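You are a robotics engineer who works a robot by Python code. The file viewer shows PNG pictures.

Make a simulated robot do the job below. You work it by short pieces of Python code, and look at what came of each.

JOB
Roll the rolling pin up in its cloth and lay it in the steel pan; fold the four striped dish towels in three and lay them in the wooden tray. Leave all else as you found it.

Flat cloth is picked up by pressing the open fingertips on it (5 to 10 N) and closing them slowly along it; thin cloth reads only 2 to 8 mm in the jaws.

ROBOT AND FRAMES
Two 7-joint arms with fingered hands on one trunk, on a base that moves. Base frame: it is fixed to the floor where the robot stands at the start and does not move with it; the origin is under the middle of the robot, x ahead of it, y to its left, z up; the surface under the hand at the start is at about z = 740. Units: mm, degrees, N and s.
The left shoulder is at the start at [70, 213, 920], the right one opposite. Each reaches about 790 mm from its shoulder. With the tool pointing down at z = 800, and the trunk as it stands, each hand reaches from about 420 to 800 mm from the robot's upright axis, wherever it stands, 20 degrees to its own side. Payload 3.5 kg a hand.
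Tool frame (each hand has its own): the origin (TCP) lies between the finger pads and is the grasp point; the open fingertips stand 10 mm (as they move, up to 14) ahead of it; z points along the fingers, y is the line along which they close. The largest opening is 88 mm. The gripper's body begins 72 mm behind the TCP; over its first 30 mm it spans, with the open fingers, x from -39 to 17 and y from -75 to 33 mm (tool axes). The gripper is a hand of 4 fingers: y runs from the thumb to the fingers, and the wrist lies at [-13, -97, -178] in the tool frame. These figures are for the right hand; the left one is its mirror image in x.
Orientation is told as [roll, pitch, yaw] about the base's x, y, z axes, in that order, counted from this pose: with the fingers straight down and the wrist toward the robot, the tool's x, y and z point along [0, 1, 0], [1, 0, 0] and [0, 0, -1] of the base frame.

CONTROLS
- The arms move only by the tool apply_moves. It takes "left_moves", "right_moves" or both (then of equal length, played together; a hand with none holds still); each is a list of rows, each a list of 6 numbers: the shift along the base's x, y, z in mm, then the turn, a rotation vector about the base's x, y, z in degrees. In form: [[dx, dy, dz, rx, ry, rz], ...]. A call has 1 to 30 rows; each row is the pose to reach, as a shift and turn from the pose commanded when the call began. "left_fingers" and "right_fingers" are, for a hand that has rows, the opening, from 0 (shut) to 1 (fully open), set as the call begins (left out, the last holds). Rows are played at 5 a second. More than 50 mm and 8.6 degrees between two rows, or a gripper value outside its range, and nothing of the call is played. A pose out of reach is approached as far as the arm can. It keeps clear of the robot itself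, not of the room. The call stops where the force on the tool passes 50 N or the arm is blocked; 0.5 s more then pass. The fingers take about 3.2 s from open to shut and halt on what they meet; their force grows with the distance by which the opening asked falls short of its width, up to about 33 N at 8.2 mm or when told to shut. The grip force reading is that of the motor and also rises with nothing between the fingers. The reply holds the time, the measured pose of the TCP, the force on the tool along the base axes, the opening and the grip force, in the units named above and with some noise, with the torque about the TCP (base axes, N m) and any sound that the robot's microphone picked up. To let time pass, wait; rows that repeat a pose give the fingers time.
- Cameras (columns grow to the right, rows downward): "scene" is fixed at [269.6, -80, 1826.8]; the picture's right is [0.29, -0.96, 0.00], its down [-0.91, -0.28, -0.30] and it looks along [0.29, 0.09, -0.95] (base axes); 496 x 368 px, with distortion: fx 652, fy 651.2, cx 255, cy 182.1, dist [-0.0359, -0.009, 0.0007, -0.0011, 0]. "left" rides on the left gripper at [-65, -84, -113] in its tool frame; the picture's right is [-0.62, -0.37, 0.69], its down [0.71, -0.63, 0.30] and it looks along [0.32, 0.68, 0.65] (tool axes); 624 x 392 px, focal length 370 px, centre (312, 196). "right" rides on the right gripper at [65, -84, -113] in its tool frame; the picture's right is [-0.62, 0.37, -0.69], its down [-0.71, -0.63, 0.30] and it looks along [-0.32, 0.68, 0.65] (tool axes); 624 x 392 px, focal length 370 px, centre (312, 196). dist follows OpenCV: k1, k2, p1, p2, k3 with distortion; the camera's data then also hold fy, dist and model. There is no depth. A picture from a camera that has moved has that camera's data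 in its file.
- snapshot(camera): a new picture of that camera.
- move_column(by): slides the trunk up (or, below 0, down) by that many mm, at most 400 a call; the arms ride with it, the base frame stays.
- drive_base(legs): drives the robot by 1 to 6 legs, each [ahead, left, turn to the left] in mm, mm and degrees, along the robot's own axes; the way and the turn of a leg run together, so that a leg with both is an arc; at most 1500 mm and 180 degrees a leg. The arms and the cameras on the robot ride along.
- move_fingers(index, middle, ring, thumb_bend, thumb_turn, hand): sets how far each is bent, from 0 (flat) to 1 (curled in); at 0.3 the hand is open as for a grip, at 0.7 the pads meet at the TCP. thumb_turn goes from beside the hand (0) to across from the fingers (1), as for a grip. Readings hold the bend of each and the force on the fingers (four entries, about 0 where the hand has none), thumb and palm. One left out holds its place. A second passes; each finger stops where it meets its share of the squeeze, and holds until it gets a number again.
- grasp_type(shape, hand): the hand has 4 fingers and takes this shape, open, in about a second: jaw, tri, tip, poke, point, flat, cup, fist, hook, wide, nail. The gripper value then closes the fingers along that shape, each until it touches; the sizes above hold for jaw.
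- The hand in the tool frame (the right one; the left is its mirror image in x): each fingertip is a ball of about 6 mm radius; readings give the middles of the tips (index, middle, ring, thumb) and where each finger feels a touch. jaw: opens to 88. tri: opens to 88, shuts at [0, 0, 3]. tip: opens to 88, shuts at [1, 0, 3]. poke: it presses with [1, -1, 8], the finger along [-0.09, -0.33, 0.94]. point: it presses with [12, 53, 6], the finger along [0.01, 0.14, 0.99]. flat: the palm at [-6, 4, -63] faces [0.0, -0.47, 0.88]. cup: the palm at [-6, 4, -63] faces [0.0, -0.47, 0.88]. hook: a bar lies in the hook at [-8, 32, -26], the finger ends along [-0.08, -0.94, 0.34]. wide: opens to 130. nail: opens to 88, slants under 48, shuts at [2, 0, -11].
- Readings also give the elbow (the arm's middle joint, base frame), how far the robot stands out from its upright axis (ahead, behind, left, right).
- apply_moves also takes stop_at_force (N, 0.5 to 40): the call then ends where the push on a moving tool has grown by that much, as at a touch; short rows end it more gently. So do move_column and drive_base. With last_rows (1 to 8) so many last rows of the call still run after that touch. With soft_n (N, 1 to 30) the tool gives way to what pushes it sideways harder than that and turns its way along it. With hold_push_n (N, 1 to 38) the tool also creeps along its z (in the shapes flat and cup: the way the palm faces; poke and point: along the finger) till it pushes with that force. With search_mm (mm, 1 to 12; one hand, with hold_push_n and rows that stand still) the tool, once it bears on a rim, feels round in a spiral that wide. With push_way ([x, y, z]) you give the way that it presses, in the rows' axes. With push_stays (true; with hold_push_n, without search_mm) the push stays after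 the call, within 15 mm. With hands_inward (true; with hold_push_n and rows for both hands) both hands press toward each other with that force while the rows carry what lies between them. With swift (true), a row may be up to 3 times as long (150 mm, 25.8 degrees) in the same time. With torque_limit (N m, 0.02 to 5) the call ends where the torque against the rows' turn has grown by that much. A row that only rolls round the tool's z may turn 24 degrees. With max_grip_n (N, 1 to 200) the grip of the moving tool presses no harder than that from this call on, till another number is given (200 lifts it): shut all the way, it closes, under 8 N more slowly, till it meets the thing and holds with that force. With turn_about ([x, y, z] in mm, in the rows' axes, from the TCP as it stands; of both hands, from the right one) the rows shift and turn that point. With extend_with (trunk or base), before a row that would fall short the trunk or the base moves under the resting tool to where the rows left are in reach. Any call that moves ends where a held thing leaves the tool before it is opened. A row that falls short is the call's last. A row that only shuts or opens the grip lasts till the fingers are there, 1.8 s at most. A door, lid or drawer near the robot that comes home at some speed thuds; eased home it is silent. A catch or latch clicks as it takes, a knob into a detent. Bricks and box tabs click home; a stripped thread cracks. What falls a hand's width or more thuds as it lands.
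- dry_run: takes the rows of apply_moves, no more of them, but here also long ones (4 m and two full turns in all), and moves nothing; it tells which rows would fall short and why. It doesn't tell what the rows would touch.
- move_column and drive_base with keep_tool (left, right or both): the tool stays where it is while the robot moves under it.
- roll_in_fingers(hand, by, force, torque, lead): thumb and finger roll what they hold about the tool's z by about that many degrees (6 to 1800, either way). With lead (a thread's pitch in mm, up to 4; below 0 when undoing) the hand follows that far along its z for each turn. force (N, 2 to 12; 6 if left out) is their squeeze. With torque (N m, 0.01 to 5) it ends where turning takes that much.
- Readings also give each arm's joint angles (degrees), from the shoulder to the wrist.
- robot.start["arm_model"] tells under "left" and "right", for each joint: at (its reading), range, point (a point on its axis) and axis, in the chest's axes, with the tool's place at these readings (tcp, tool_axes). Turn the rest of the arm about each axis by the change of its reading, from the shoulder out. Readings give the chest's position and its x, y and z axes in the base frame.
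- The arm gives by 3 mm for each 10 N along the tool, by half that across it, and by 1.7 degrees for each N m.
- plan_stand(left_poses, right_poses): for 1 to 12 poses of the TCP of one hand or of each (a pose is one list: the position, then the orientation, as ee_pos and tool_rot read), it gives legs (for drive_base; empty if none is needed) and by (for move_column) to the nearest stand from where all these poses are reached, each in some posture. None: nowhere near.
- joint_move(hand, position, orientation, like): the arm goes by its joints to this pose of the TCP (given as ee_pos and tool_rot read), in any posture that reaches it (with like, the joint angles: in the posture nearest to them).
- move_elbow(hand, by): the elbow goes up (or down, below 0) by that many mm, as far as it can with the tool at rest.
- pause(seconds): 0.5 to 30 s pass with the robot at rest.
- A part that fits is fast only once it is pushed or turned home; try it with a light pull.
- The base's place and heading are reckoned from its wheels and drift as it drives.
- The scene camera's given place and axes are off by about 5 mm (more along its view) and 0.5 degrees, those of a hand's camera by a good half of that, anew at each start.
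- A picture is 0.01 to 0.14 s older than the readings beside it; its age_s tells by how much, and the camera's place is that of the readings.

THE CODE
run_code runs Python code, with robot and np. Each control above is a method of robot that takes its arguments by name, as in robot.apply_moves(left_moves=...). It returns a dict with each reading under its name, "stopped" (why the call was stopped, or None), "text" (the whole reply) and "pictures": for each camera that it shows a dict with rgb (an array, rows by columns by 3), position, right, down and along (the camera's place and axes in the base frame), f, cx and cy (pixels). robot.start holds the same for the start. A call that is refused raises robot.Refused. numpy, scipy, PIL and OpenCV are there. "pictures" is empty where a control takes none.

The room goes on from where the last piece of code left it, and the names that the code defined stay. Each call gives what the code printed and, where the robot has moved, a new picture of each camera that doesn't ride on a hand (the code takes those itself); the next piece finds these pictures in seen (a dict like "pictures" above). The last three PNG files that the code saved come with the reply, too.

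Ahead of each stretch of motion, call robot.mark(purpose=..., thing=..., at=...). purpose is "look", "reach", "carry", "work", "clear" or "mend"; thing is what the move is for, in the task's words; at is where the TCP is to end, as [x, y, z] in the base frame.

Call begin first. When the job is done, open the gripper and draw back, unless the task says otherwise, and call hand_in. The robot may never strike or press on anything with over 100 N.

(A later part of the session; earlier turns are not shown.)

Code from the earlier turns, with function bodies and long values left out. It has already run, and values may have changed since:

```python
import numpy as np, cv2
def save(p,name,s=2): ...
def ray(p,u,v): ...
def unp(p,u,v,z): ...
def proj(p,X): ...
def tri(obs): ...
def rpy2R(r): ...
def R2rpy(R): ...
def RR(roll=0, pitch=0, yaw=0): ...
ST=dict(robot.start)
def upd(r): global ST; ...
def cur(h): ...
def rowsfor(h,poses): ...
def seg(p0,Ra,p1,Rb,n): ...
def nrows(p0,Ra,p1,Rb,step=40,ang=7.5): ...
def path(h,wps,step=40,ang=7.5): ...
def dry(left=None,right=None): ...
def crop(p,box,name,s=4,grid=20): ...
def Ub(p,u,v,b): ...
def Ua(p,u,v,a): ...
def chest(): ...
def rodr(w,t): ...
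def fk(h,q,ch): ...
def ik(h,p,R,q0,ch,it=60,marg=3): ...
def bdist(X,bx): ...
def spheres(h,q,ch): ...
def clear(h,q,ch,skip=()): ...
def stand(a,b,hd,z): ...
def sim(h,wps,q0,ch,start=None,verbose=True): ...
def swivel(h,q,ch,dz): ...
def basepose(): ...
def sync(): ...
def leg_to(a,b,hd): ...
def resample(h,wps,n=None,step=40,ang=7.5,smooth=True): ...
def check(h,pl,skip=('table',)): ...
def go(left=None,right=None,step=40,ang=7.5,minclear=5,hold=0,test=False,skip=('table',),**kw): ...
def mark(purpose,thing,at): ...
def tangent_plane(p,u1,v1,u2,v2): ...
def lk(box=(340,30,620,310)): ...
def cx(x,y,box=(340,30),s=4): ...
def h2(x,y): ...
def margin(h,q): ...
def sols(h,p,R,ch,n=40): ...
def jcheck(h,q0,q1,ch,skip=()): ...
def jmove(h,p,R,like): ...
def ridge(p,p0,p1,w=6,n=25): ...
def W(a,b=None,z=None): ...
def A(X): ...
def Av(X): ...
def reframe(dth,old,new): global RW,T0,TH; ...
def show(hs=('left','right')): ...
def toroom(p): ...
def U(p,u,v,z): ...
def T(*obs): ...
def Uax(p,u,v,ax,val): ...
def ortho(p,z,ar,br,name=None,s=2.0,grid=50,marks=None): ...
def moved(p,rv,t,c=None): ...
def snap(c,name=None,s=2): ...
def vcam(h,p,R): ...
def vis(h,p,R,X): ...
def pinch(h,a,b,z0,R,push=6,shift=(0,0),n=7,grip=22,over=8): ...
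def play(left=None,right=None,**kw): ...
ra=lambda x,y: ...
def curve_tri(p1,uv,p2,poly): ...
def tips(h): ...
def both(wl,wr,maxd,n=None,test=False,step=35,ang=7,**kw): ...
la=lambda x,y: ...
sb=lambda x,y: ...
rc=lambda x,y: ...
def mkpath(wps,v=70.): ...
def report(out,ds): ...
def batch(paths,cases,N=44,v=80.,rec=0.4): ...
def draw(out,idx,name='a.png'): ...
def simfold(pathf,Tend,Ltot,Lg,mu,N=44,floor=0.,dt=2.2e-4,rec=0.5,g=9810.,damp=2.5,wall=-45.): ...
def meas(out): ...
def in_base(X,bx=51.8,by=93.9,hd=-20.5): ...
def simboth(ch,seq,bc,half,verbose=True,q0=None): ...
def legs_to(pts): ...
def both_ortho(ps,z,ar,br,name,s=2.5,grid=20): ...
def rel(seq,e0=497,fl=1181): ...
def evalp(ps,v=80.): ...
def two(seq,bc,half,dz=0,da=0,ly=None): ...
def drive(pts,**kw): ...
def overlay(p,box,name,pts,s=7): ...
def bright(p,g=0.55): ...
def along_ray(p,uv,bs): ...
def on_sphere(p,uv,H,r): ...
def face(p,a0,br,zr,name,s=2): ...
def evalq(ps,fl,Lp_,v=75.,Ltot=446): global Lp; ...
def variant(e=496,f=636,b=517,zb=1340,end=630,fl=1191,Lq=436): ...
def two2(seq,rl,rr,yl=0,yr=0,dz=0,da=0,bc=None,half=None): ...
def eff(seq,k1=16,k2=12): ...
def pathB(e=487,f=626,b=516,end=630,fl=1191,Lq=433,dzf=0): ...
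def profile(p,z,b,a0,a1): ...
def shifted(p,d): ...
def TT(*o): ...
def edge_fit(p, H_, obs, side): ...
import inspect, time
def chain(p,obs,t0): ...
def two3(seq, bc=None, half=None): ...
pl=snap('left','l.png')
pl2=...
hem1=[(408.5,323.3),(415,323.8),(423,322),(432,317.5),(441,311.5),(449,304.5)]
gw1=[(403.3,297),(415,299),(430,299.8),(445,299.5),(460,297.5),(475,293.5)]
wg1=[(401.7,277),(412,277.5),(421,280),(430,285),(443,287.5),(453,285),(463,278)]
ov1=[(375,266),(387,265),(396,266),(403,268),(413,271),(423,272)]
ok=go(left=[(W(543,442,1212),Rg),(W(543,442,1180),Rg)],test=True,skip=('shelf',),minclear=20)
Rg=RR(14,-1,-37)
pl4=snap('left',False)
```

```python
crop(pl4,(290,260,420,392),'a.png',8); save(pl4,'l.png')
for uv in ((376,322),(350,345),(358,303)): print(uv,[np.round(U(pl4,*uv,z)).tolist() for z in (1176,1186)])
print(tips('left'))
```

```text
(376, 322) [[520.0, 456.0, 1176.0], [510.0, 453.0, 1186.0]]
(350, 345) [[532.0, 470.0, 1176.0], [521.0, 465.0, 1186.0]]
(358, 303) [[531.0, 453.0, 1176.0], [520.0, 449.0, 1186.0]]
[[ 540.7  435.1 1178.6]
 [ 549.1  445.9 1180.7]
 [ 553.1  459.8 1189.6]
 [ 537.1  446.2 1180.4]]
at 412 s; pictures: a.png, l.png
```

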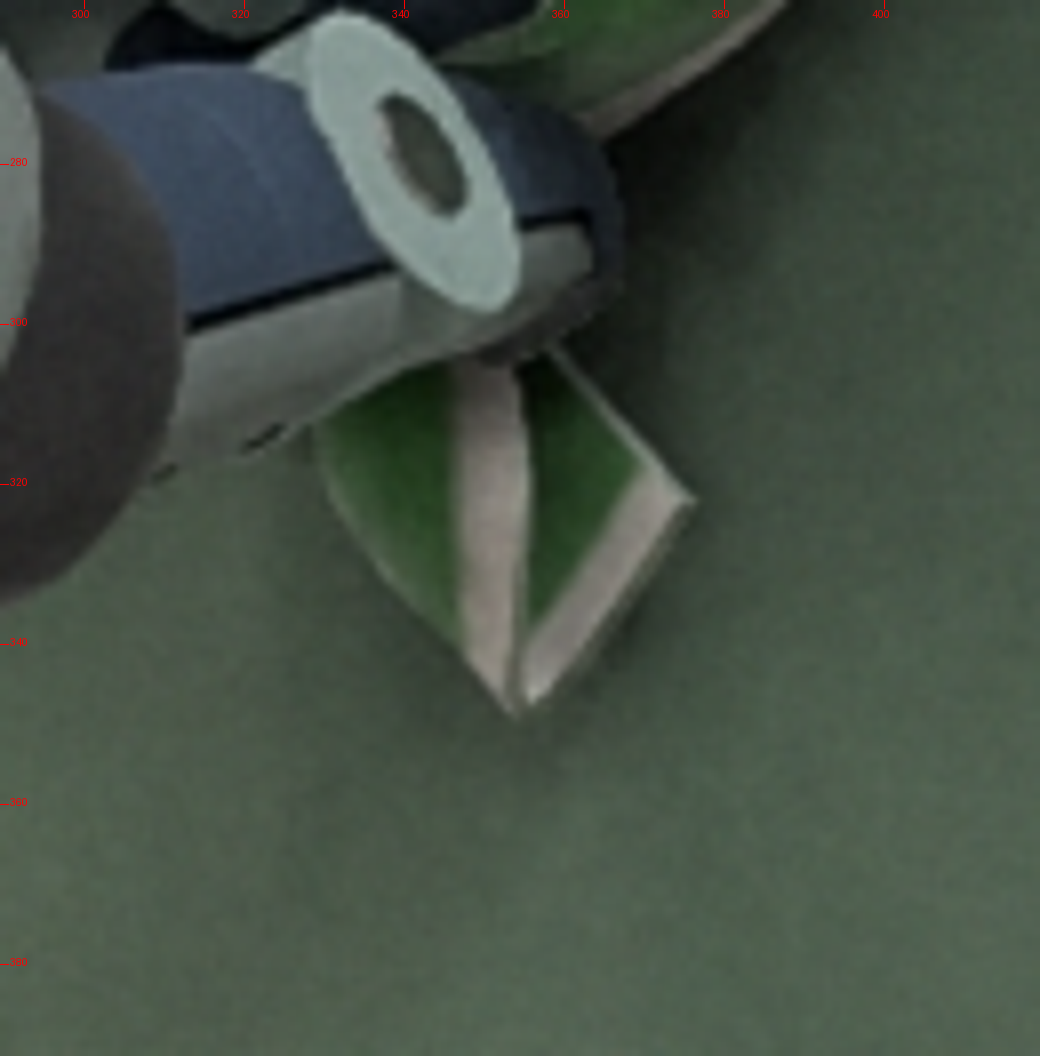

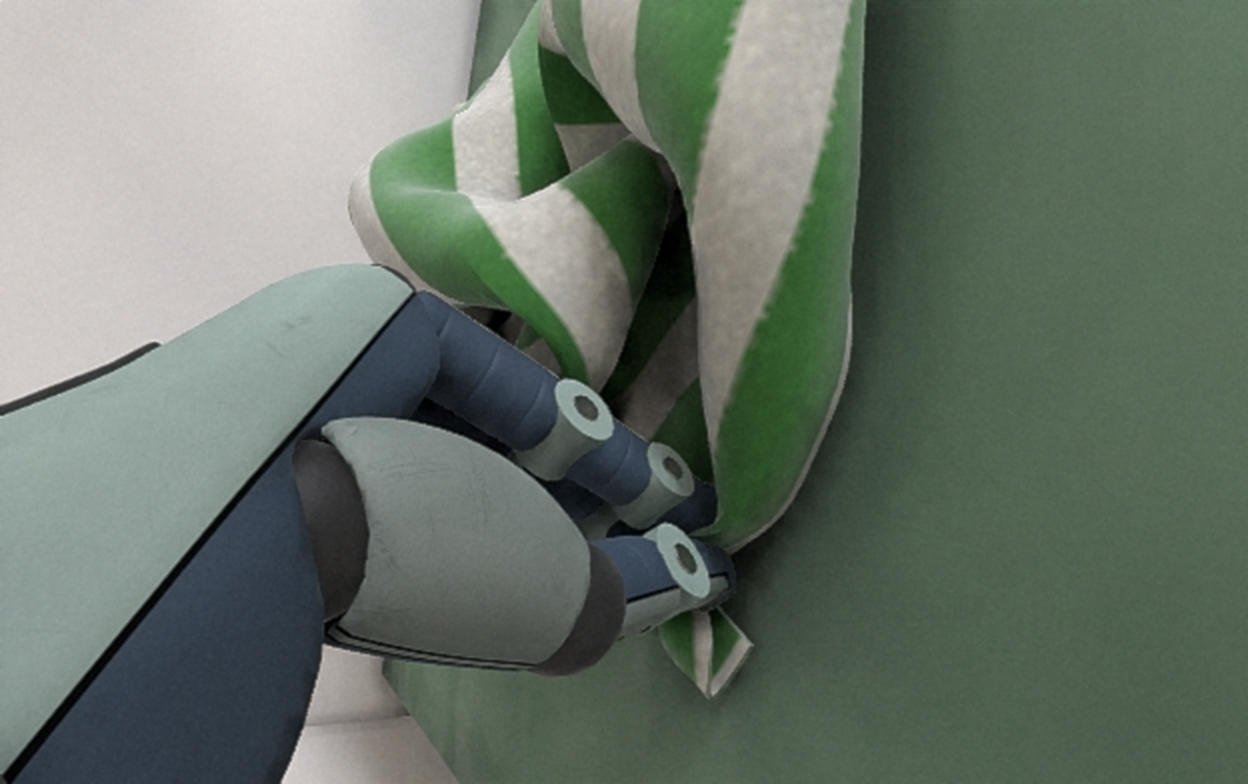

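```python
Gp=np.array([[a,b,z] for a in (450,490,530) for b in (120,170,220) for z in (1200,1250,1300,1380)],float)
for P in ((470,-40,1300),(450,-40,1290),(450,-80,1320),(430,0,1290)):
    for rpy in ((50,0,15),(55,0,30),(45,-10,15),(60,0,0)):
        print(P,rpy,vis('right',W(P),RR(*rpy),Gp).mean().round(2),end=' | ')
    print()
wl=[(W(538,432,1230),RR(14,-1,-35)),(W(520,380,1330),RR(8,-4,-25)),(W(495,260,1430),RR(-15,-8,-12)),(W(485,160,1470),RR(-40,-8,-8))]
wr=[(W(450,-60,1310),RR(50,0,20))]
print(go(left=wl,right=wr,test=True,skip=('shelf',),step=25))
print(go(right=wr,test=True,skip=(),step=25))
for i in range(1,5): go(left=wl[:i],test=True,skip=('shelf',),step=25)
```

```text
(470, -40, 1300) (50, 0, 15) 0.72 | (470, -40, 1300) (55, 0, 30) 0.78 | (470, -40, 1300) (45, -10, 15) 0.69 | (470, -40, 1300) (60, 0, 0) 0.69 | 
(450, -40, 1290) (50, 0, 15) 0.75 | (450, -40, 1290) (55, 0, 30) 0.75 | (450, -40, 1290) (45, -10, 15) 0.75 | (450, -40, 1290) (60, 0, 0) 0.75 | 
(450, -80, 1320) (50, 0, 15) 0.81 | (450, -80, 1320) (55, 0, 30) 0.89 | (450, -80, 1320) (45, -10, 15) 0.78 | (450, -80, 1320) (60, 0, 0) 0.72 | 
(430, 0, 1290) (50, 0, 15) 0.75 | (430, 0, 1290) (55, 0, 30) 0.72 | (430, 0, 1290) (45, -10, 15) 0.75 | (430, 0, 1290) (60, 0, 0) 0.89 | 
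check left 18 rows (np.float64(0.03858107477919355), (30, 'lwall', 'w6'), array([140.,  27.,  73.,  53.,  55., -42., -32.]))
check right 18 rows (np.float64(0.01058556840956342), (169, 'bwall', 'palm'), array([122.,  45.,  76.,  82.,  37., -39., -25.]))
True
check right 7 rows (np.float64(0.018934684356952985), (145, 'shelf', 'palm'), array([121.,  45.,  78.,  82.,  38., -39., -25.]))
True
check left 3 rows (np.float64(0.25560667014129307), (28, 'lwall', 'w6'), array([134.,  38.,  33.,  58.,  36., -38., -91.]))
check left 7 rows (np.float64(0.01575734059488353), (30, 'lwall', 'w6'), array([143.,  31.,  37.,  56.,  47., -42., -79.]))
check left 13 rows (np.float64(0.016297897589612507), (30, 'lwall', 'w6'), array([146.,  23.,  50.,  49.,  57., -49., -54.]))
check left 18 rows (np.float64(0.03858107477919355), (30, 'lwall', 'w6'), array([140.,  27.,  73.,  53.,  55., -42., -32.]))
at 412 s; pictures: scene
```

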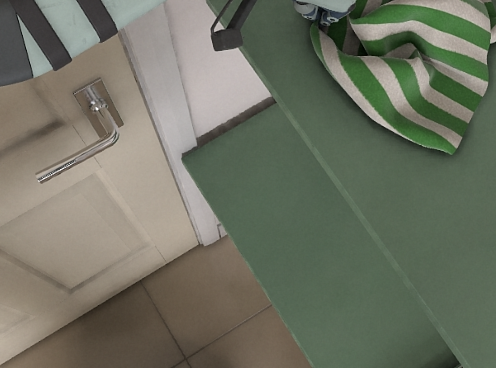

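```python
mark('carry','green dish towel',(520,380,1330))
r=go(left=wl[:2],right=[(W(450,-60,1315),RR(52,0,25))],skip=('shelf',),step=22,right_fingers=0.33); show()
pl=snap('left','l.png'); pr=snap('right','r.png')
```

```text
t 414.7 stop  base [-106.    44.2   -0.3] chest z 1270.5
  left [ 520.5  380.7 1329.7] rpy [  8.   -3.8 -25.1] F [ 0.2  0.1 -0.7] w 0.0 gf 22.2 elb [ 136.  394. 1469.] q [144.  31.  35.  57.  45. -43. -77.]
  right [ 450.   -57.1 1314.4] rpy [51.8  0.  24.9] F [-0.2 -0.3  0.5] w 27.9 gf 0.0 elb [ 164. -352. 1384.] q [121.  43.  77.  78.  36. -45. -28.]
pic 202 left at [ 404.9  346.3 1427.1]
pic 203 right at [ 393.5 -136.8 1435.8]
at 415 s; pictures: scene, l.png, r.png
```

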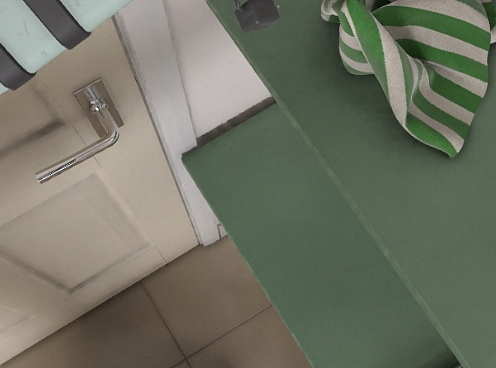

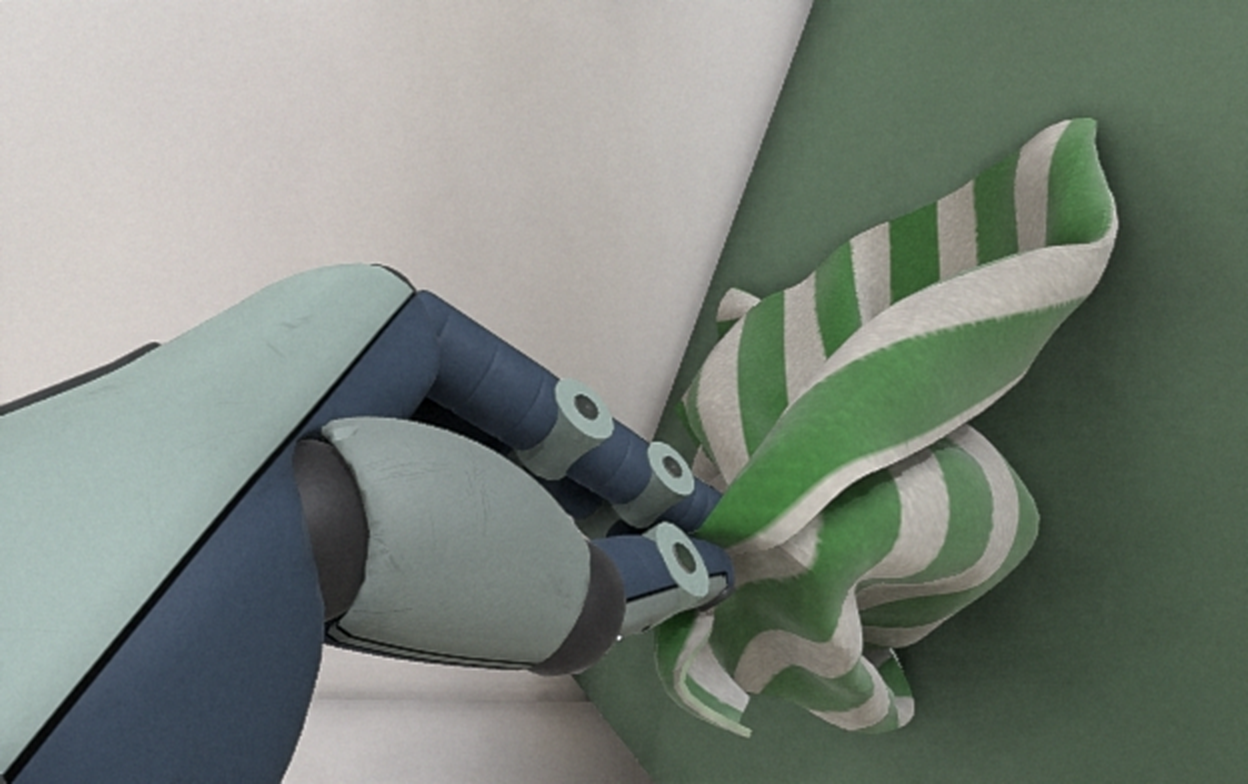

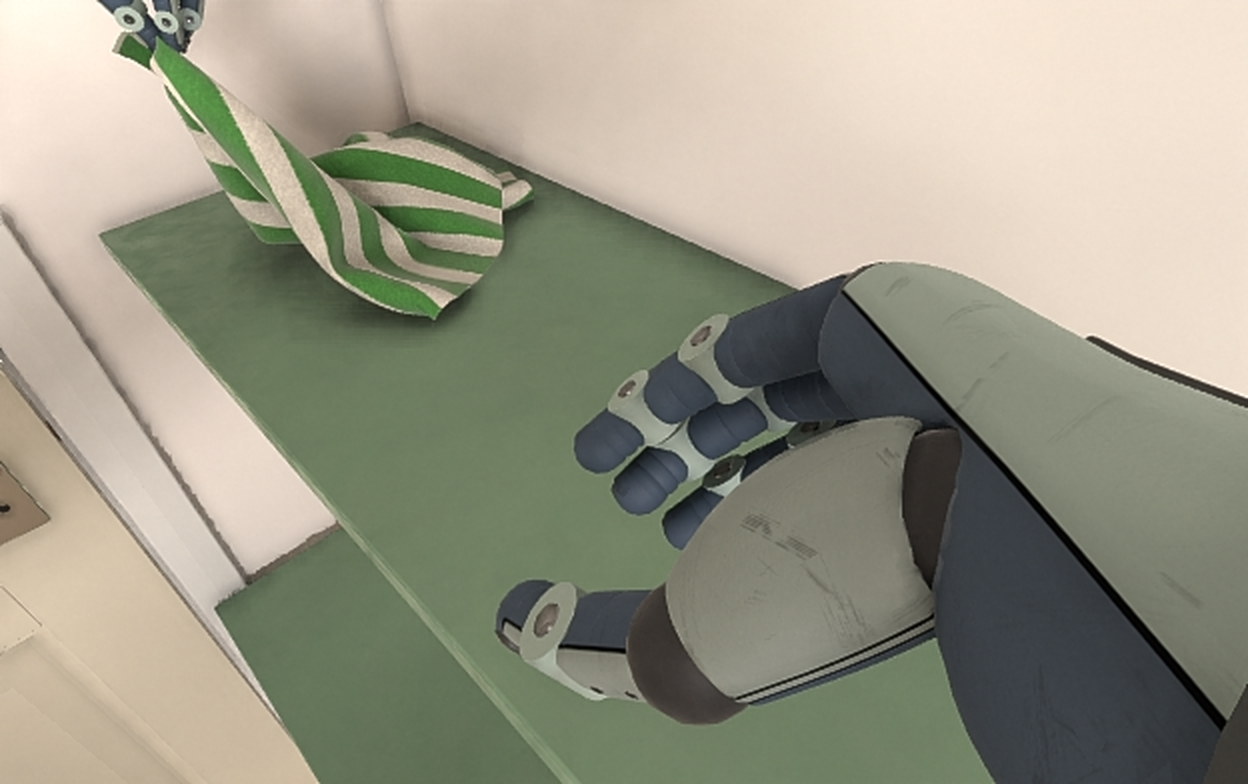

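```python
mark('carry','green dish towel',(490,170,1455))
r=go(left=[(W(497,280,1425),RR(-15,-8,-14)),(W(490,170,1455),RR(-38,-8,-8))],skip=('shelf',),step=18); show(['left'])
time.sleep(2)
pl=snap('left','l.png'); pr=snap('right','r.png')
```

```text
t 418.7 stop  base [-105.9   44.2   -0.3] chest z 1271.2
  left [ 490.8  171.2 1454.6] rpy [-37.9  -7.9  -8. ] F [ 0.3  0.1 -0.5] w 0.0 gf 21.8 elb [ 146.  374. 1473.] q [140.  29.  72.  56.  55. -41. -33.]
pic 204 left at [ 393.8  202.8 1571.4]
pic 205 right at [ 393.7 -137.1 1435.8]
at 422 s; pictures: scene, l.png, r.png
```

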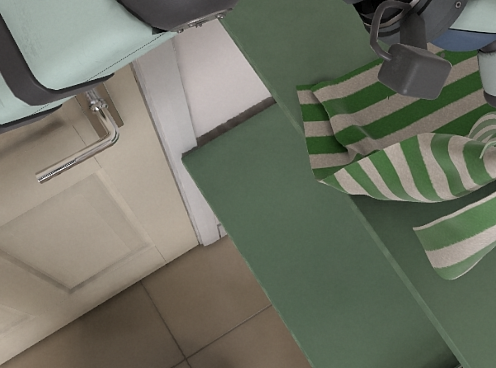

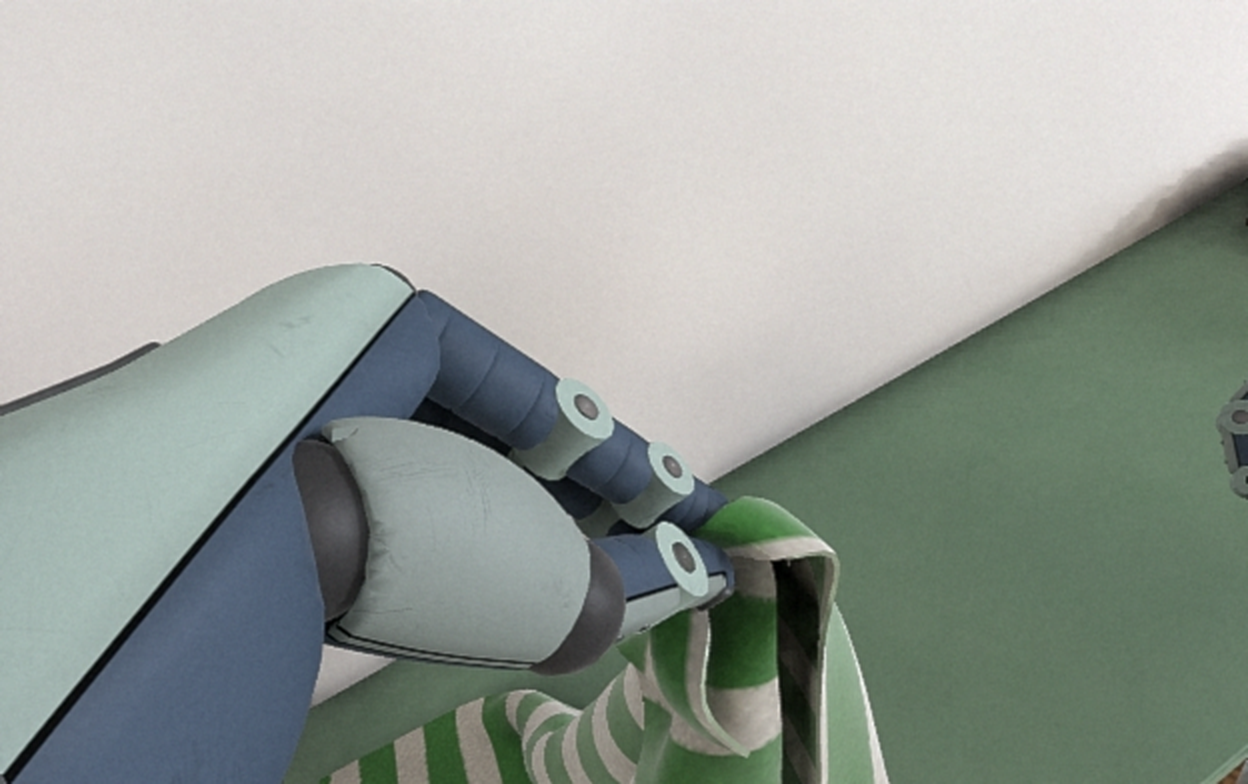

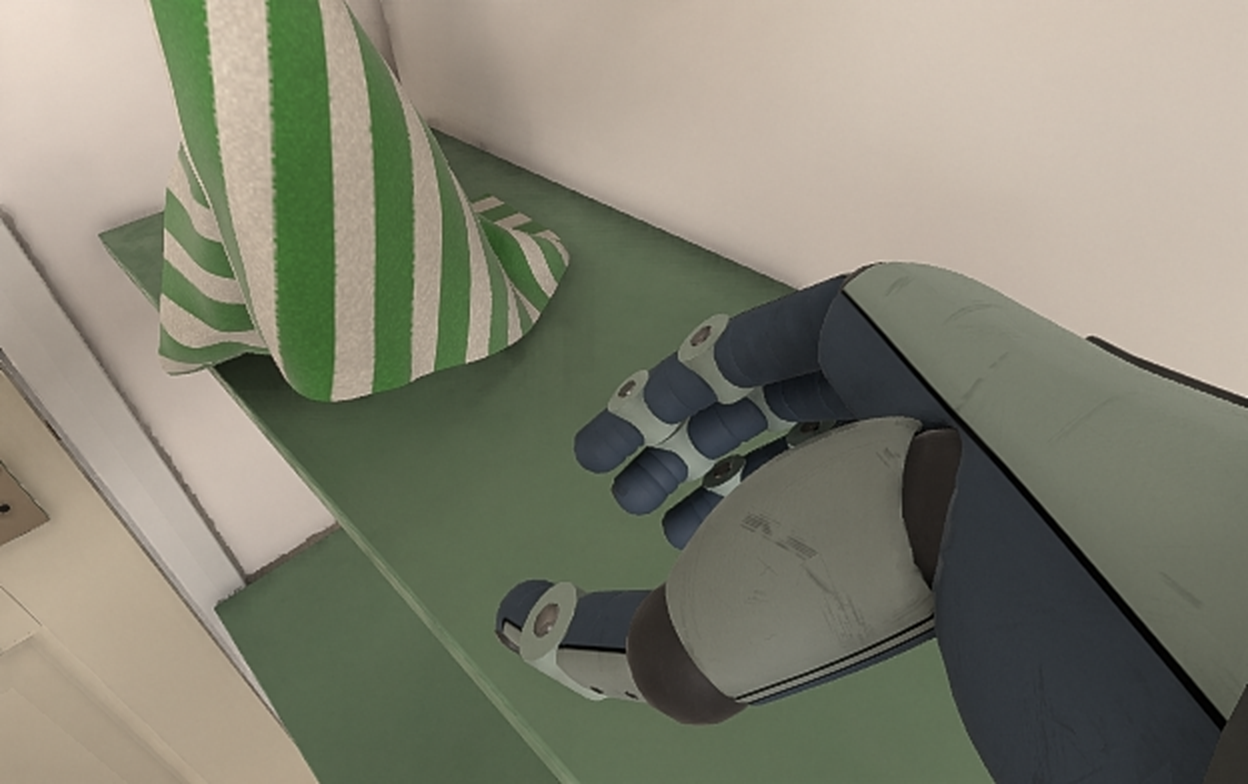

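```python
ps=snap('scene',False); H=A(cur('left')[0])
crop(ps,(390,160,496,300),'a.png',8); crop(pr,(60,60,220,215),'b.png',7)
for r_ in (225,235,245,255): print(r_,np.round(on_sphere(ps,(413,229),H,r_)), proj(pr,on_sphere(ps,(413,229),H,r_)))
edge_r=[(137,178),(143,190),(152,198),(166,200),(187,196),(206,190),(218,186),(234,181),(254,174)]
for uv in ((423,250),(432,268),(440,277),(455,280),(470,268),(490,250)): print(uv,curve_tri(ps,uv,pr,edge_r))
```

```text
pic 206 scene at [ 251.1  147.3 1826.8]
225 [ 454.  184. 1233.] [[136.  173.7]]
235 [ 458.  184. 1222.] [[143.4 180.4]]
245 [ 461.  185. 1212.] [[150.4 186.7]]
255 [ 465.  186. 1201.] [[157.  192.7]]
(423, 250) (array([ 449.5,  162.7, 1233.8]), np.float64(0.1))
(432, 268) (array([ 444.5,  144.8, 1239.3]), np.float64(2.4))
(440, 277) (array([ 443.3,  134.4, 1246.4]), np.float64(1.6))
(455, 280) (array([ 457.1,  124.5, 1234.5]), np.float64(0.1))
(470, 268) (array([ 478.7,  125.3, 1226.4]), np.float64(0.2))
(490, 250) (array([ 509.2,  128.1, 1217. ]), np.float64(0.1))
at 422 s; pictures: a.png, b.png
```

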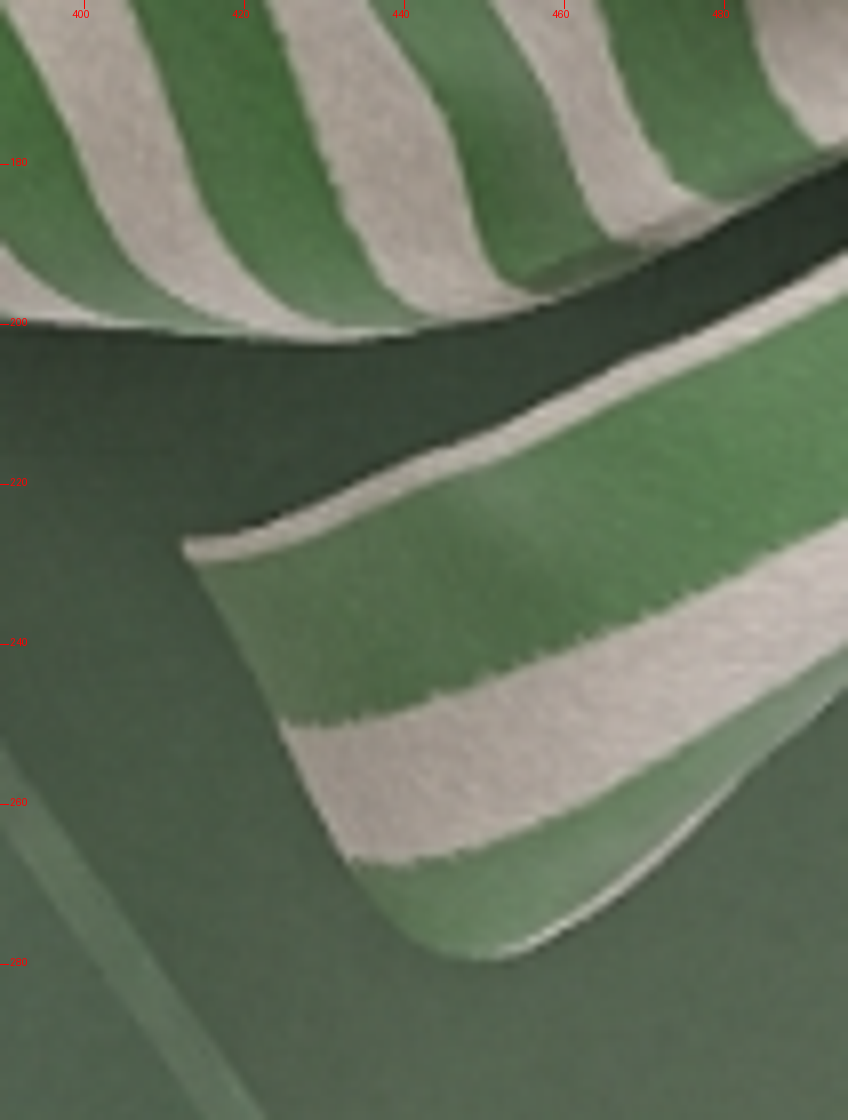

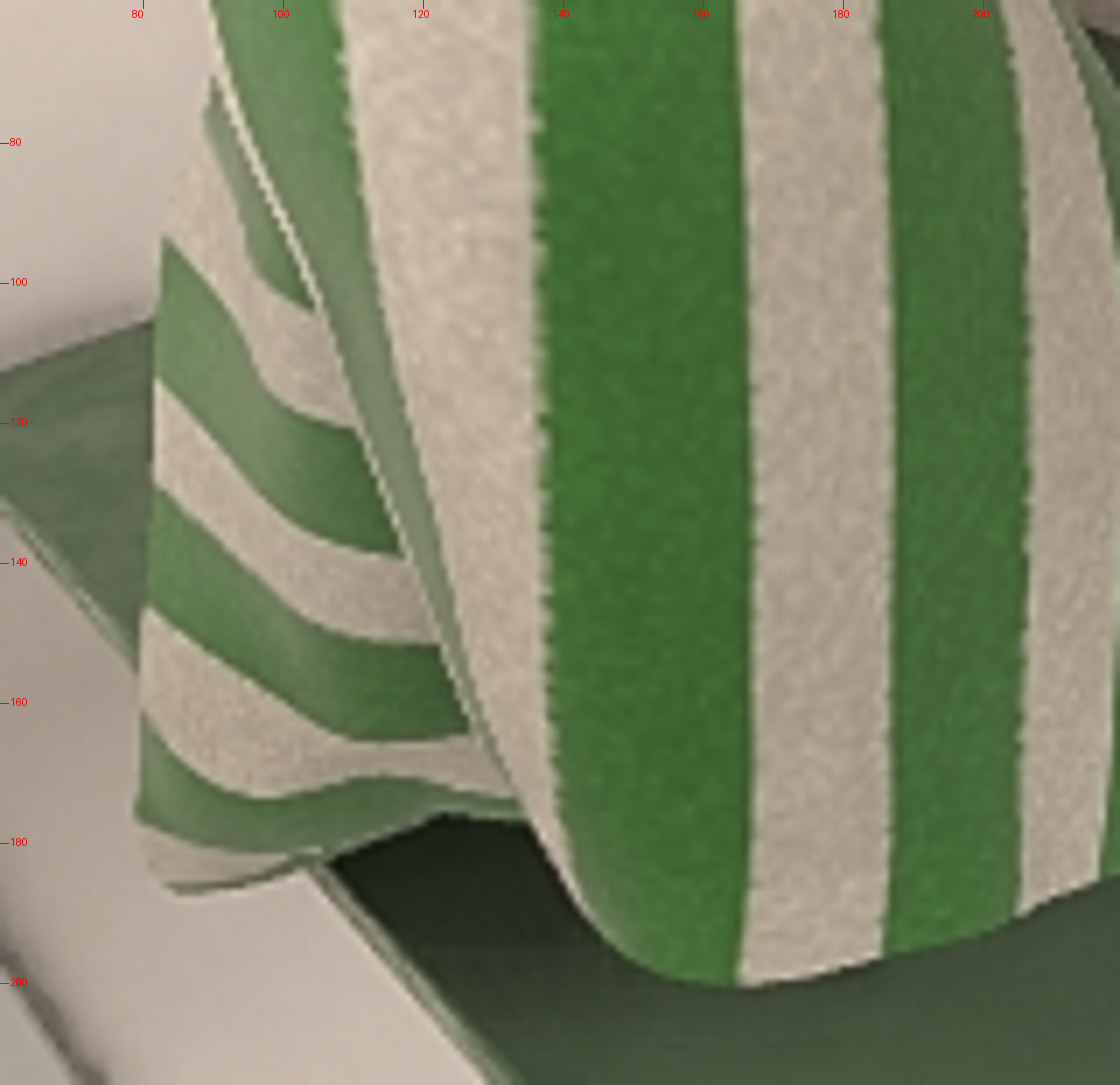

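```python
for P in ((470,150,1455),(460,110,1455)):
  for ro in (-20,0,15,30,45):
    for y in (0,25,50,70,90):
        R=RR(ro,-10,y); pl_=resample('left',[(W(P),R)],None,20,7)
        e,c,q=check('left',pl_,())
        if e<2: print(P,ro,y,c,q)
print()
for ro in (45,60,75,90):
    for y in (-30,-50,-70,-90,-110):
        R=RR(ro,0,y); pl_=resample('right',[(W(420,110,1250),R)],None,20,7)
        e,c,q=check('right',pl_,())
        print(ro,y,round(e,1),c,q)
```

```text
(470, 150, 1455) -20 0 (127, 'lwall', 'upper') [149.  20.  66.  63.  64. -29. -30.]
(470, 150, 1455) -20 25 (120, 'lwall', 'upper') [151.  10.  64.  60.  77. -19. -12.]
(470, 150, 1455) -20 50 (118, 'lwall', 'upper') [153. -13.  36.  44.  81. -38.   3.]
(470, 150, 1455) 0 0 (133, 'lwall', 'upper') [153.   3.  51.  52.  69. -35. -40.]
(470, 150, 1455) 0 25 (131, 'lwall', 'upper') [147. -19.  20.  30.  76. -57. -29.]
(470, 150, 1455) 15 0 (136, 'lwall', 'upper') [153. -10.  37.  44.  71. -42. -47.]
(460, 110, 1455) -20 0 (126, 'lwall', 'upper') [149.  16.  69.  64.  65. -27. -25.]
(460, 110, 1455) -20 25 (122, 'lwall', 'upper') [151.   4.  66.  58.  79. -19.  -8.]
(460, 110, 1455) -20 50 (118, 'lwall', 'upper') [155. -20.  30.  44.  77. -47.   9.]
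(460, 110, 1455) 0 0 (134, 'lwall', 'upper') [153.  -2.  53.  50.  70. -36. -37.]
(460, 110, 1455) 15 0 (136, 'lwall', 'upper') [153. -17.  35.  39.  71. -47. -45.]

45 -30 0.0 (108, 'shelf', 'palm') [128.   9.  80. 105.  70.  20.  53.]
45 -50 0.1 (115, 'shelf', 'palm') [136.  -7.  73.  96.  81.   9.  76.]
45 -70 14.7 (118, 'shelf', 'palm') [144. -20.  64.  85.  81.  -8.  88.]
45 -90 60.0 (121, 'shelf', 'palm') [145. -20.  61.  84.  81. -17.  98.]
45 -110 101.9 (123, 'shelf', 'palm') [146. -20.  59.  82.  81. -27. 109.]
60 -30 0.1 (95, 'shelf', 'palm') [121.  15.  82. 114.  67.  38.  60.]
60 -50 0.2 (104, 'shelf', 'palm') [136.  -7.  71. 106.  81.  24.  95.]
60 -70 17.5 (110, 'shelf', 'palm') [144. -20.  63.  95.  81.   4. 106.]
60 -90 65.8 (115, 'shelf', 'palm') [146. -20.  62.  91.  81.  -7. 111.]
60 -110 112.0 (119, 'shelf', 'palm') [147. -20.  60.  88.  81. -18. 119.]
75 -30 0.3 (80, 'shelf', 'palm') [108.  21.  87. 120.  58.  59.  54.]
75 -50 0.3 (92, 'shelf', 'palm') [138. -14.  62. 112.  80.  36. 120.]
75 -70 33.3 (100, 'shelf', 'palm') [143. -20.  61. 103.  81.  16. 122.]
75 -90 81.2 (105, 'shelf', 'palm') [146. -20.  61.  98.  81.   3. 123.]
75 -110 129.2 (110, 'shelf', 'palm') [148. -20.  59.  95.  81.  -9. 128.]
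90 -30 0.2 (64, 'shelf', 'palm') [ 94.  27.  72. 122. -29.  69. -14.]
90 -50 0.2 (78, 'shelf', 'palm') [ 80.  13. 101. 116.  39. 101.  27.]
90 -70 58.1 (87, 'shelf', 'palm') [142. -20.  57. 107.  81.  27. 134.]
90 -90 104.2 (95, 'shelf', 'palm') [145. -20.  58. 102.  81.  12. 132.]
90 -110 154.5 (100, 'shelf', 'palm') [148. -20.  58. 105.  81.   4. 142.]
at 422 s; pictures: none, as the robot has not moved
```

```python
for P in ((445,150,1460),(450,190,1460)):
  for ro in (-50,-35,-20,-10):
    for y in (40,55,70,85,100):
      for pi in (-10,5):
        R=RR(ro,pi,y); pl_=resample('left',[(W(P),R)],None,20,7)
        e,c,q=check('left',pl_,())
        if e<2: print(P,ro,pi,y,c,q)
ortho(ps,1182,(400,720),(100,500),'o.png',2.5,20)
for uv in ((245,98),(284,128),(254,174),(234,181)): print(uv,np.round(U(pr,*uv,1178)),np.round(U(pr,*uv,1195)))
```

```text
(445, 150, 1460) -50 -10 40 (79, 'lwall', 'upper') [148.  30.  82.  95.  77.   8.  29.]
(445, 150, 1460) -50 5 40 (90, 'lwall', 'upper') [147.  29.  82.  83.  78.  -6.  29.]
(445, 150, 1460) -50 -10 55 (85, 'lwall', 'upper') [156.  17.  69.  91.  81.   3.  45.]
(445, 150, 1460) -50 5 55 (91, 'lwall', 'upper') [154.  19.  71.  82.  81.  -8.  44.]
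(445, 150, 1460) -50 -10 70 (88, 'lwall', 'upper') [163.   0.  54.  83.  81.  -9.  56.]
(445, 150, 1460) -50 5 70 (92, 'lwall', 'upper') [161.   5.  57.  77.  81. -17.  57.]
(445, 150, 1460) -50 -10 85 (91, 'lwall', 'upper') [163. -18.  36.  69.  81. -27.  60.]
(445, 150, 1460) -50 5 85 (92, 'lwall', 'upper') [162. -12.  40.  66.  81. -33.  64.]
(445, 150, 1460) -35 -10 40 (103, 'lwall', 'upper') [154.  18.  72.  79.  81.  -6.  17.]
(445, 150, 1460) -35 5 40 (113, 'lwall', 'upper') [153.  14.  67.  64.  81. -24.  12.]
(445, 150, 1460) -35 -10 55 (104, 'lwall', 'upper') [160.   4.  57.  73.  81. -16.  29.]
(445, 150, 1460) -35 5 55 (111, 'lwall', 'upper') [158.   4.  54.  62.  81. -30.  26.]
(445, 150, 1460) -35 -10 70 (105, 'lwall', 'upper') [161. -13.  38.  62.  81. -32.  36.]
(445, 150, 1460) -35 5 70 (109, 'lwall', 'upper') [159. -11.  36.  54.  81. -44.  34.]
(445, 150, 1460) -20 -10 40 (116, 'lwall', 'upper') [158.   0.  53.  61.  81. -26.   2.]
(445, 150, 1460) -20 5 40 (123, 'lwall', 'upper') [152. -11.  29.  36.  80. -61. -10.]
(445, 150, 1460) -20 -10 55 (116, 'lwall', 'upper') [158. -16.  31.  49.  81. -44.   9.]
(445, 150, 1460) -20 5 55 (120, 'lwall', 'upper') [152. -20.   8.  37.  72. -76.   9.]
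(445, 150, 1460) -10 -10 40 (122, 'lwall', 'upper') [156. -15.  32.  44.  81. -46. -11.]
(445, 150, 1460) -10 5 40 (128, 'lwall', 'upper') [150. -20.   0.  34.  58. -86.   0.]
(445, 150, 1460) -10 5 55 (125, 'lwall', 'upper') [157. -20. -11.  47.  -7. -87.  69.]
(445, 150, 1460) -10 5 70 (123, 'lwall', 'upper') [ 149.  -19.  -15.   34.  -18. -100.   93.]
(450, 190, 1460) -50 -10 40 (68, 'lwall', 'upper') [148.  36.  80.  95.  75.   7.  23.]
(450, 190, 1460) -50 5 40 (81, 'lwall', 'upper') [147.  34.  81.  83.  78.  -6.  23.]
(450, 190, 1460) -50 -10 55 (77, 'lwall', 'upper') [155.  24.  70.  93.  81.   6.  40.]
(450, 190, 1460) -50 5 55 (85, 'lwall', 'upper') [154.  25.  71.  84.  81.  -6.  40.]
(450, 190, 1460) -50 -10 70 (84, 'lwall', 'upper') [162.   7.  54.  86.  81.  -5.  54.]
(450, 190, 1460) -50 5 70 (87, 'lwall', 'upper') [160.  11.  57.  80.  81. -14.  54.]
(450, 190, 1460) -50 -10 85 (87, 'lwall', 'upper') [163. -11.  38.  75.  81. -21.  60.]
(450, 190, 1460) -50 5 85 (88, 'lwall', 'upper') [162.  -5.  42.  71.  81. -27.  63.]
(450, 190, 1460) -35 -10 40 (98, 'lwall', 'upper') [153.  24.  72.  80.  81.  -4.  12.]
(450, 190, 1460) -35 5 40 (110, 'lwall', 'upper') [153.  19.  66.  64.  81. -23.   8.]
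(450, 190, 1460) -35 -10 55 (101, 'lwall', 'upper') [159.  10.  57.  76.  81. -12.  26.]
(450, 190, 1460) -35 5 55 (108, 'lwall', 'upper') [158.   9.  54.  64.  81. -28.  22.]
(450, 190, 1460) -35 -10 70 (103, 'lwall', 'upper') [161.  -6.  41.  67.  81. -26.  35.]
(450, 190, 1460) -35 5 70 (106, 'lwall', 'upper') [159.  -4.  39.  58.  81. -39.  33.]
(450, 190, 1460) -35 5 85 (105, 'lwall', 'upper') [155. -20.  14.  46.  81. -60.  37.]
(450, 190, 1460) -20 -10 40 (115, 'lwall', 'upper') [158.   7.  54.  63.  81. -22.  -0.]
(450, 190, 1460) -20 5 40 (122, 'lwall', 'upper') [153.  -5.  31.  39.  81. -56. -13.]
(450, 190, 1460) -20 -10 55 (115, 'lwall', 'upper') [158.  -8.  36.  55.  81. -36.   8.]
(450, 190, 1460) -20 5 55 (119, 'lwall', 'upper') [151. -15.  11.  36.  77. -71.   0.]
(450, 190, 1460) -10 -10 40 (121, 'lwall', 'upper') [156.  -7.  37.  49.  81. -39. -12.]
(450, 190, 1460) -10 5 40 (127, 'lwall', 'upper') [149. -16.   0.  34.  63. -83.  -8.]
(450, 190, 1460) -10 5 55 (124, 'lwall', 'upper') [151. -20.  -9.  40.  43. -87.  22.]
(450, 190, 1460) -10 5 70 (123, 'lwall', 'upper') [152. -20. -18.  42.  -3. -94.  74.]
(450, 190, 1460) -10 5 85 (121, 'lwall', 'upper') [ 142.  -18.  -24.   24.   -5. -109.   89.]
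(245, 98) [ 674.  332. 1178.] [ 655.  301. 1195.]
(284, 128) [ 656.  216. 1178.] [ 638.  193. 1195.]
(254, 174) [ 566.  164. 1178.] [ 555.  144. 1195.]
(234, 181) [ 543.  171. 1178.] [ 533.  151. 1195.]
at 422 s; pictures: o.png
```

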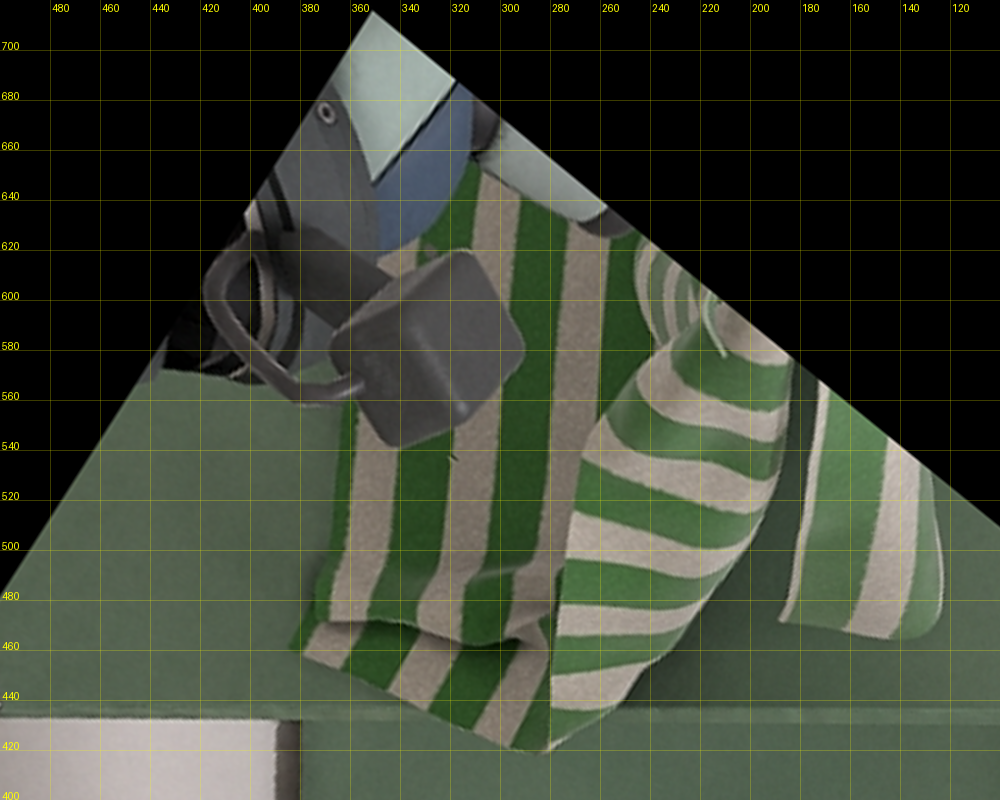

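```python
mark('work','green dish towel',(455,135,1455))
r=go(left=[(W(455,135,1455),RR(-22,-10,55))],skip=(),step=10,ang=6); show(['left'])
time.sleep(2)
pl=snap('left','l.png'); pr=snap('right','r.png'); ps=snap('scene','s.png')
```

```text
t 424.6 stop  base [-105.9   44.2   -0.3] chest z 1270.3
  left [ 455.  136. 1455.] rpy [-22.2 -10.3  54.9] F [ 0.   0.1 -1.1] w 0.0 gf 21.9 elb [  92.  160. 1519.] q [157. -16.  34.  50.  79. -41.  13.]
pic 207 left at [ 409.2   37.9 1567.6]
pic 208 right at [ 393.8 -138.2 1435.8]
pic 209 scene at [ 251.1  147.3 1826.8]
at 428 s; pictures: scene, l.png, r.png, s.png
```

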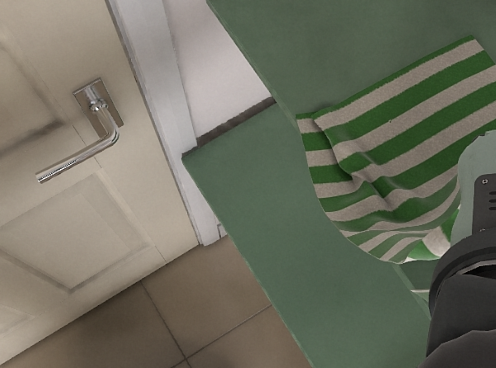

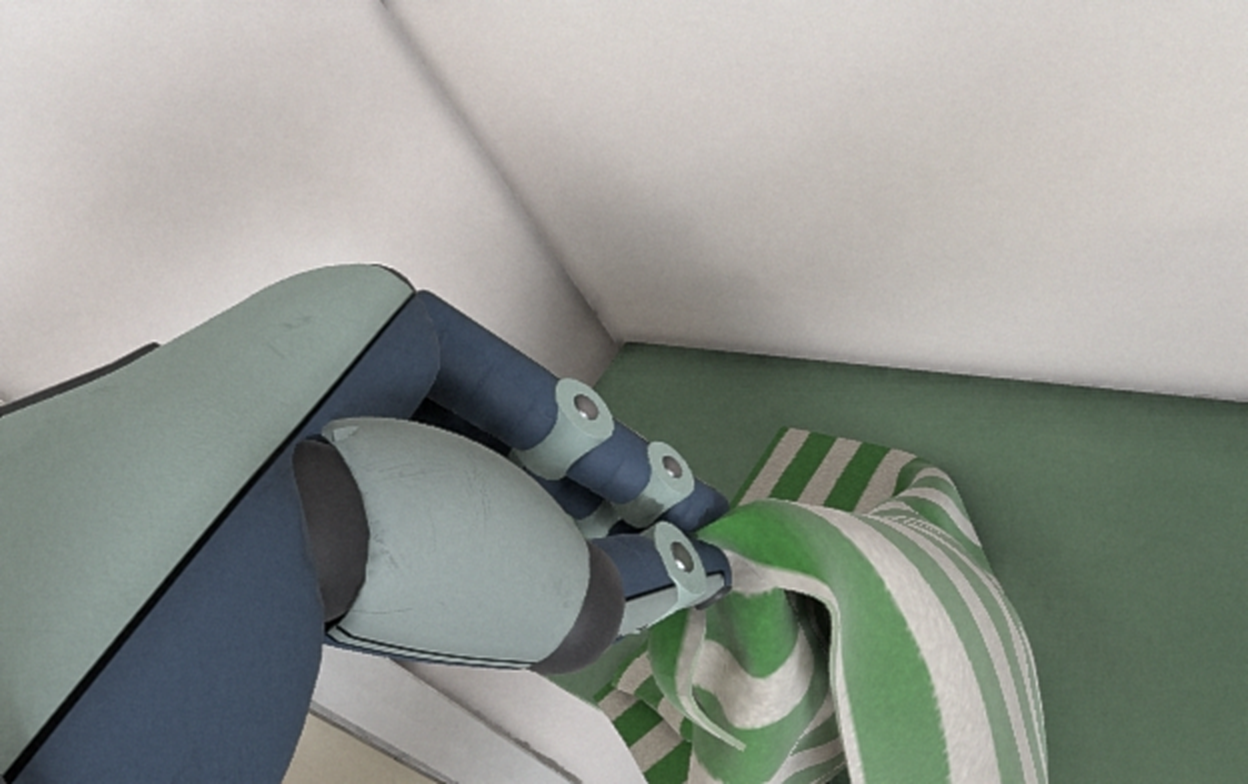

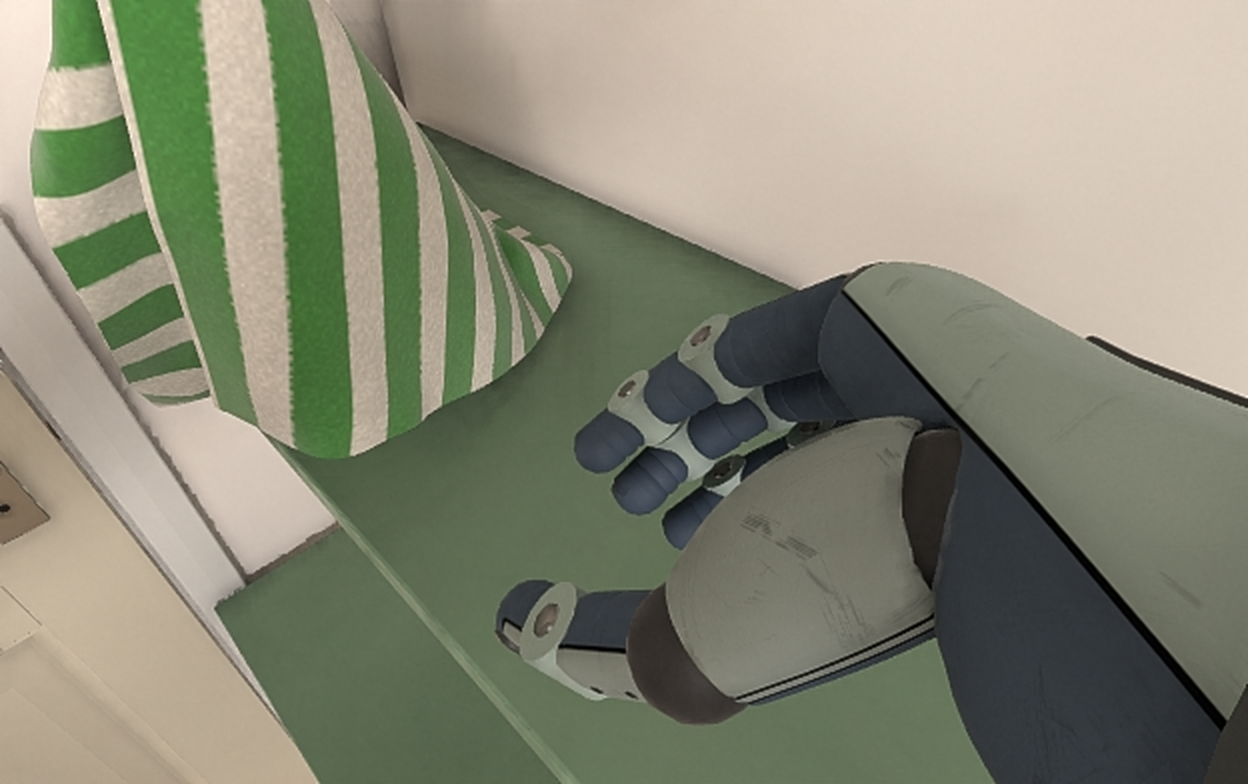

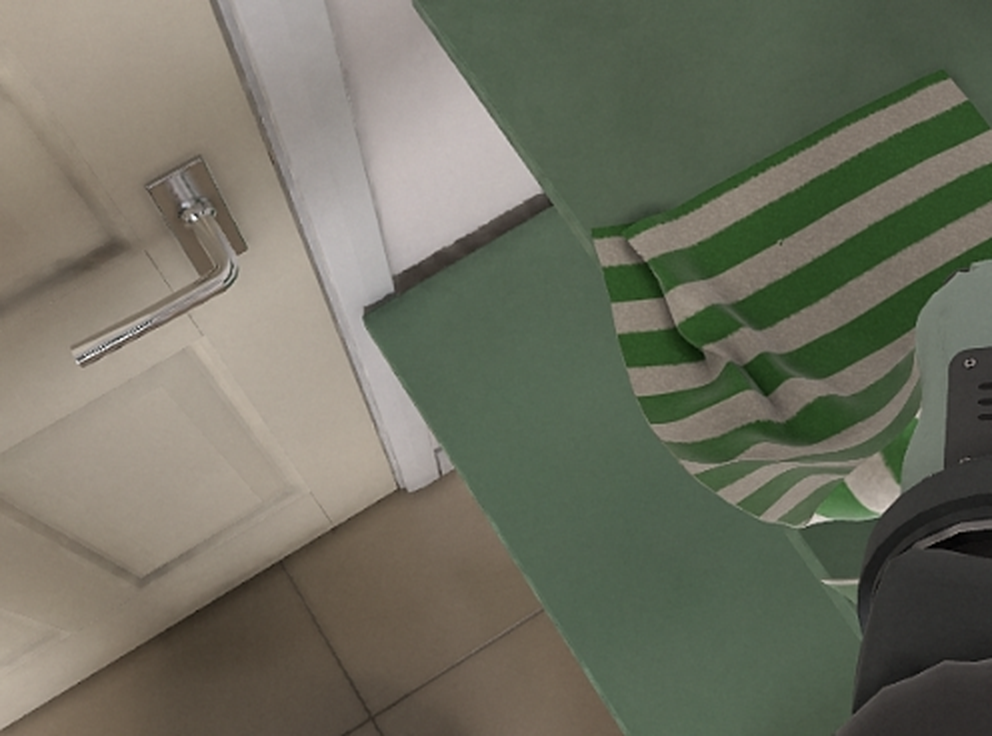

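```python
H=A(cur('left')[0])
X,e=T((ps,411,290),(pr,107.5,203)); print(np.round(X),e,np.linalg.norm(X-H))
er=[((107.5,203),0),((128,213),25.5),((146.5,224),44.5),((176,227.5),66),((194,220),85),((210,211),106),((221,203),125.5),((236,196),147),((246,191),166),((256,183),187)]
t0=np.linalg.norm(X-pr['position'])
# chain, choosing the root that keeps the distance to the holder right
for uv,m in er:
    r_=np.hypot(np.linalg.norm(X-H),max(0,m-20)) ; print(m,np.round(on_sphere(pr,uv,H,r_)))
crop(ps,(380,240,460,330),'a.png',9)
ortho(ps,1180,(380,720),(100,500),'o.png',2.5,20)
```

```text
[ 416.  139. 1247.] [array([ 1.3, -1.1]), array([-1.5,  1.4])] 211.75871918304716
0 [ 417.  141. 1247.]
25.5 [ 424.  117. 1246.]
44.5 [ 429.   92. 1248.]
66 [ 442.   72. 1248.]
85 [ 458.   77. 1241.]
106 [ 475.   86. 1233.]
125.5 [ 491.   97. 1224.]
147 [ 510.  104. 1216.]
166 [ 525.  112. 1209.]
187 [ 544.  123. 1201.]
at 428 s; pictures: a.png, o.png
```

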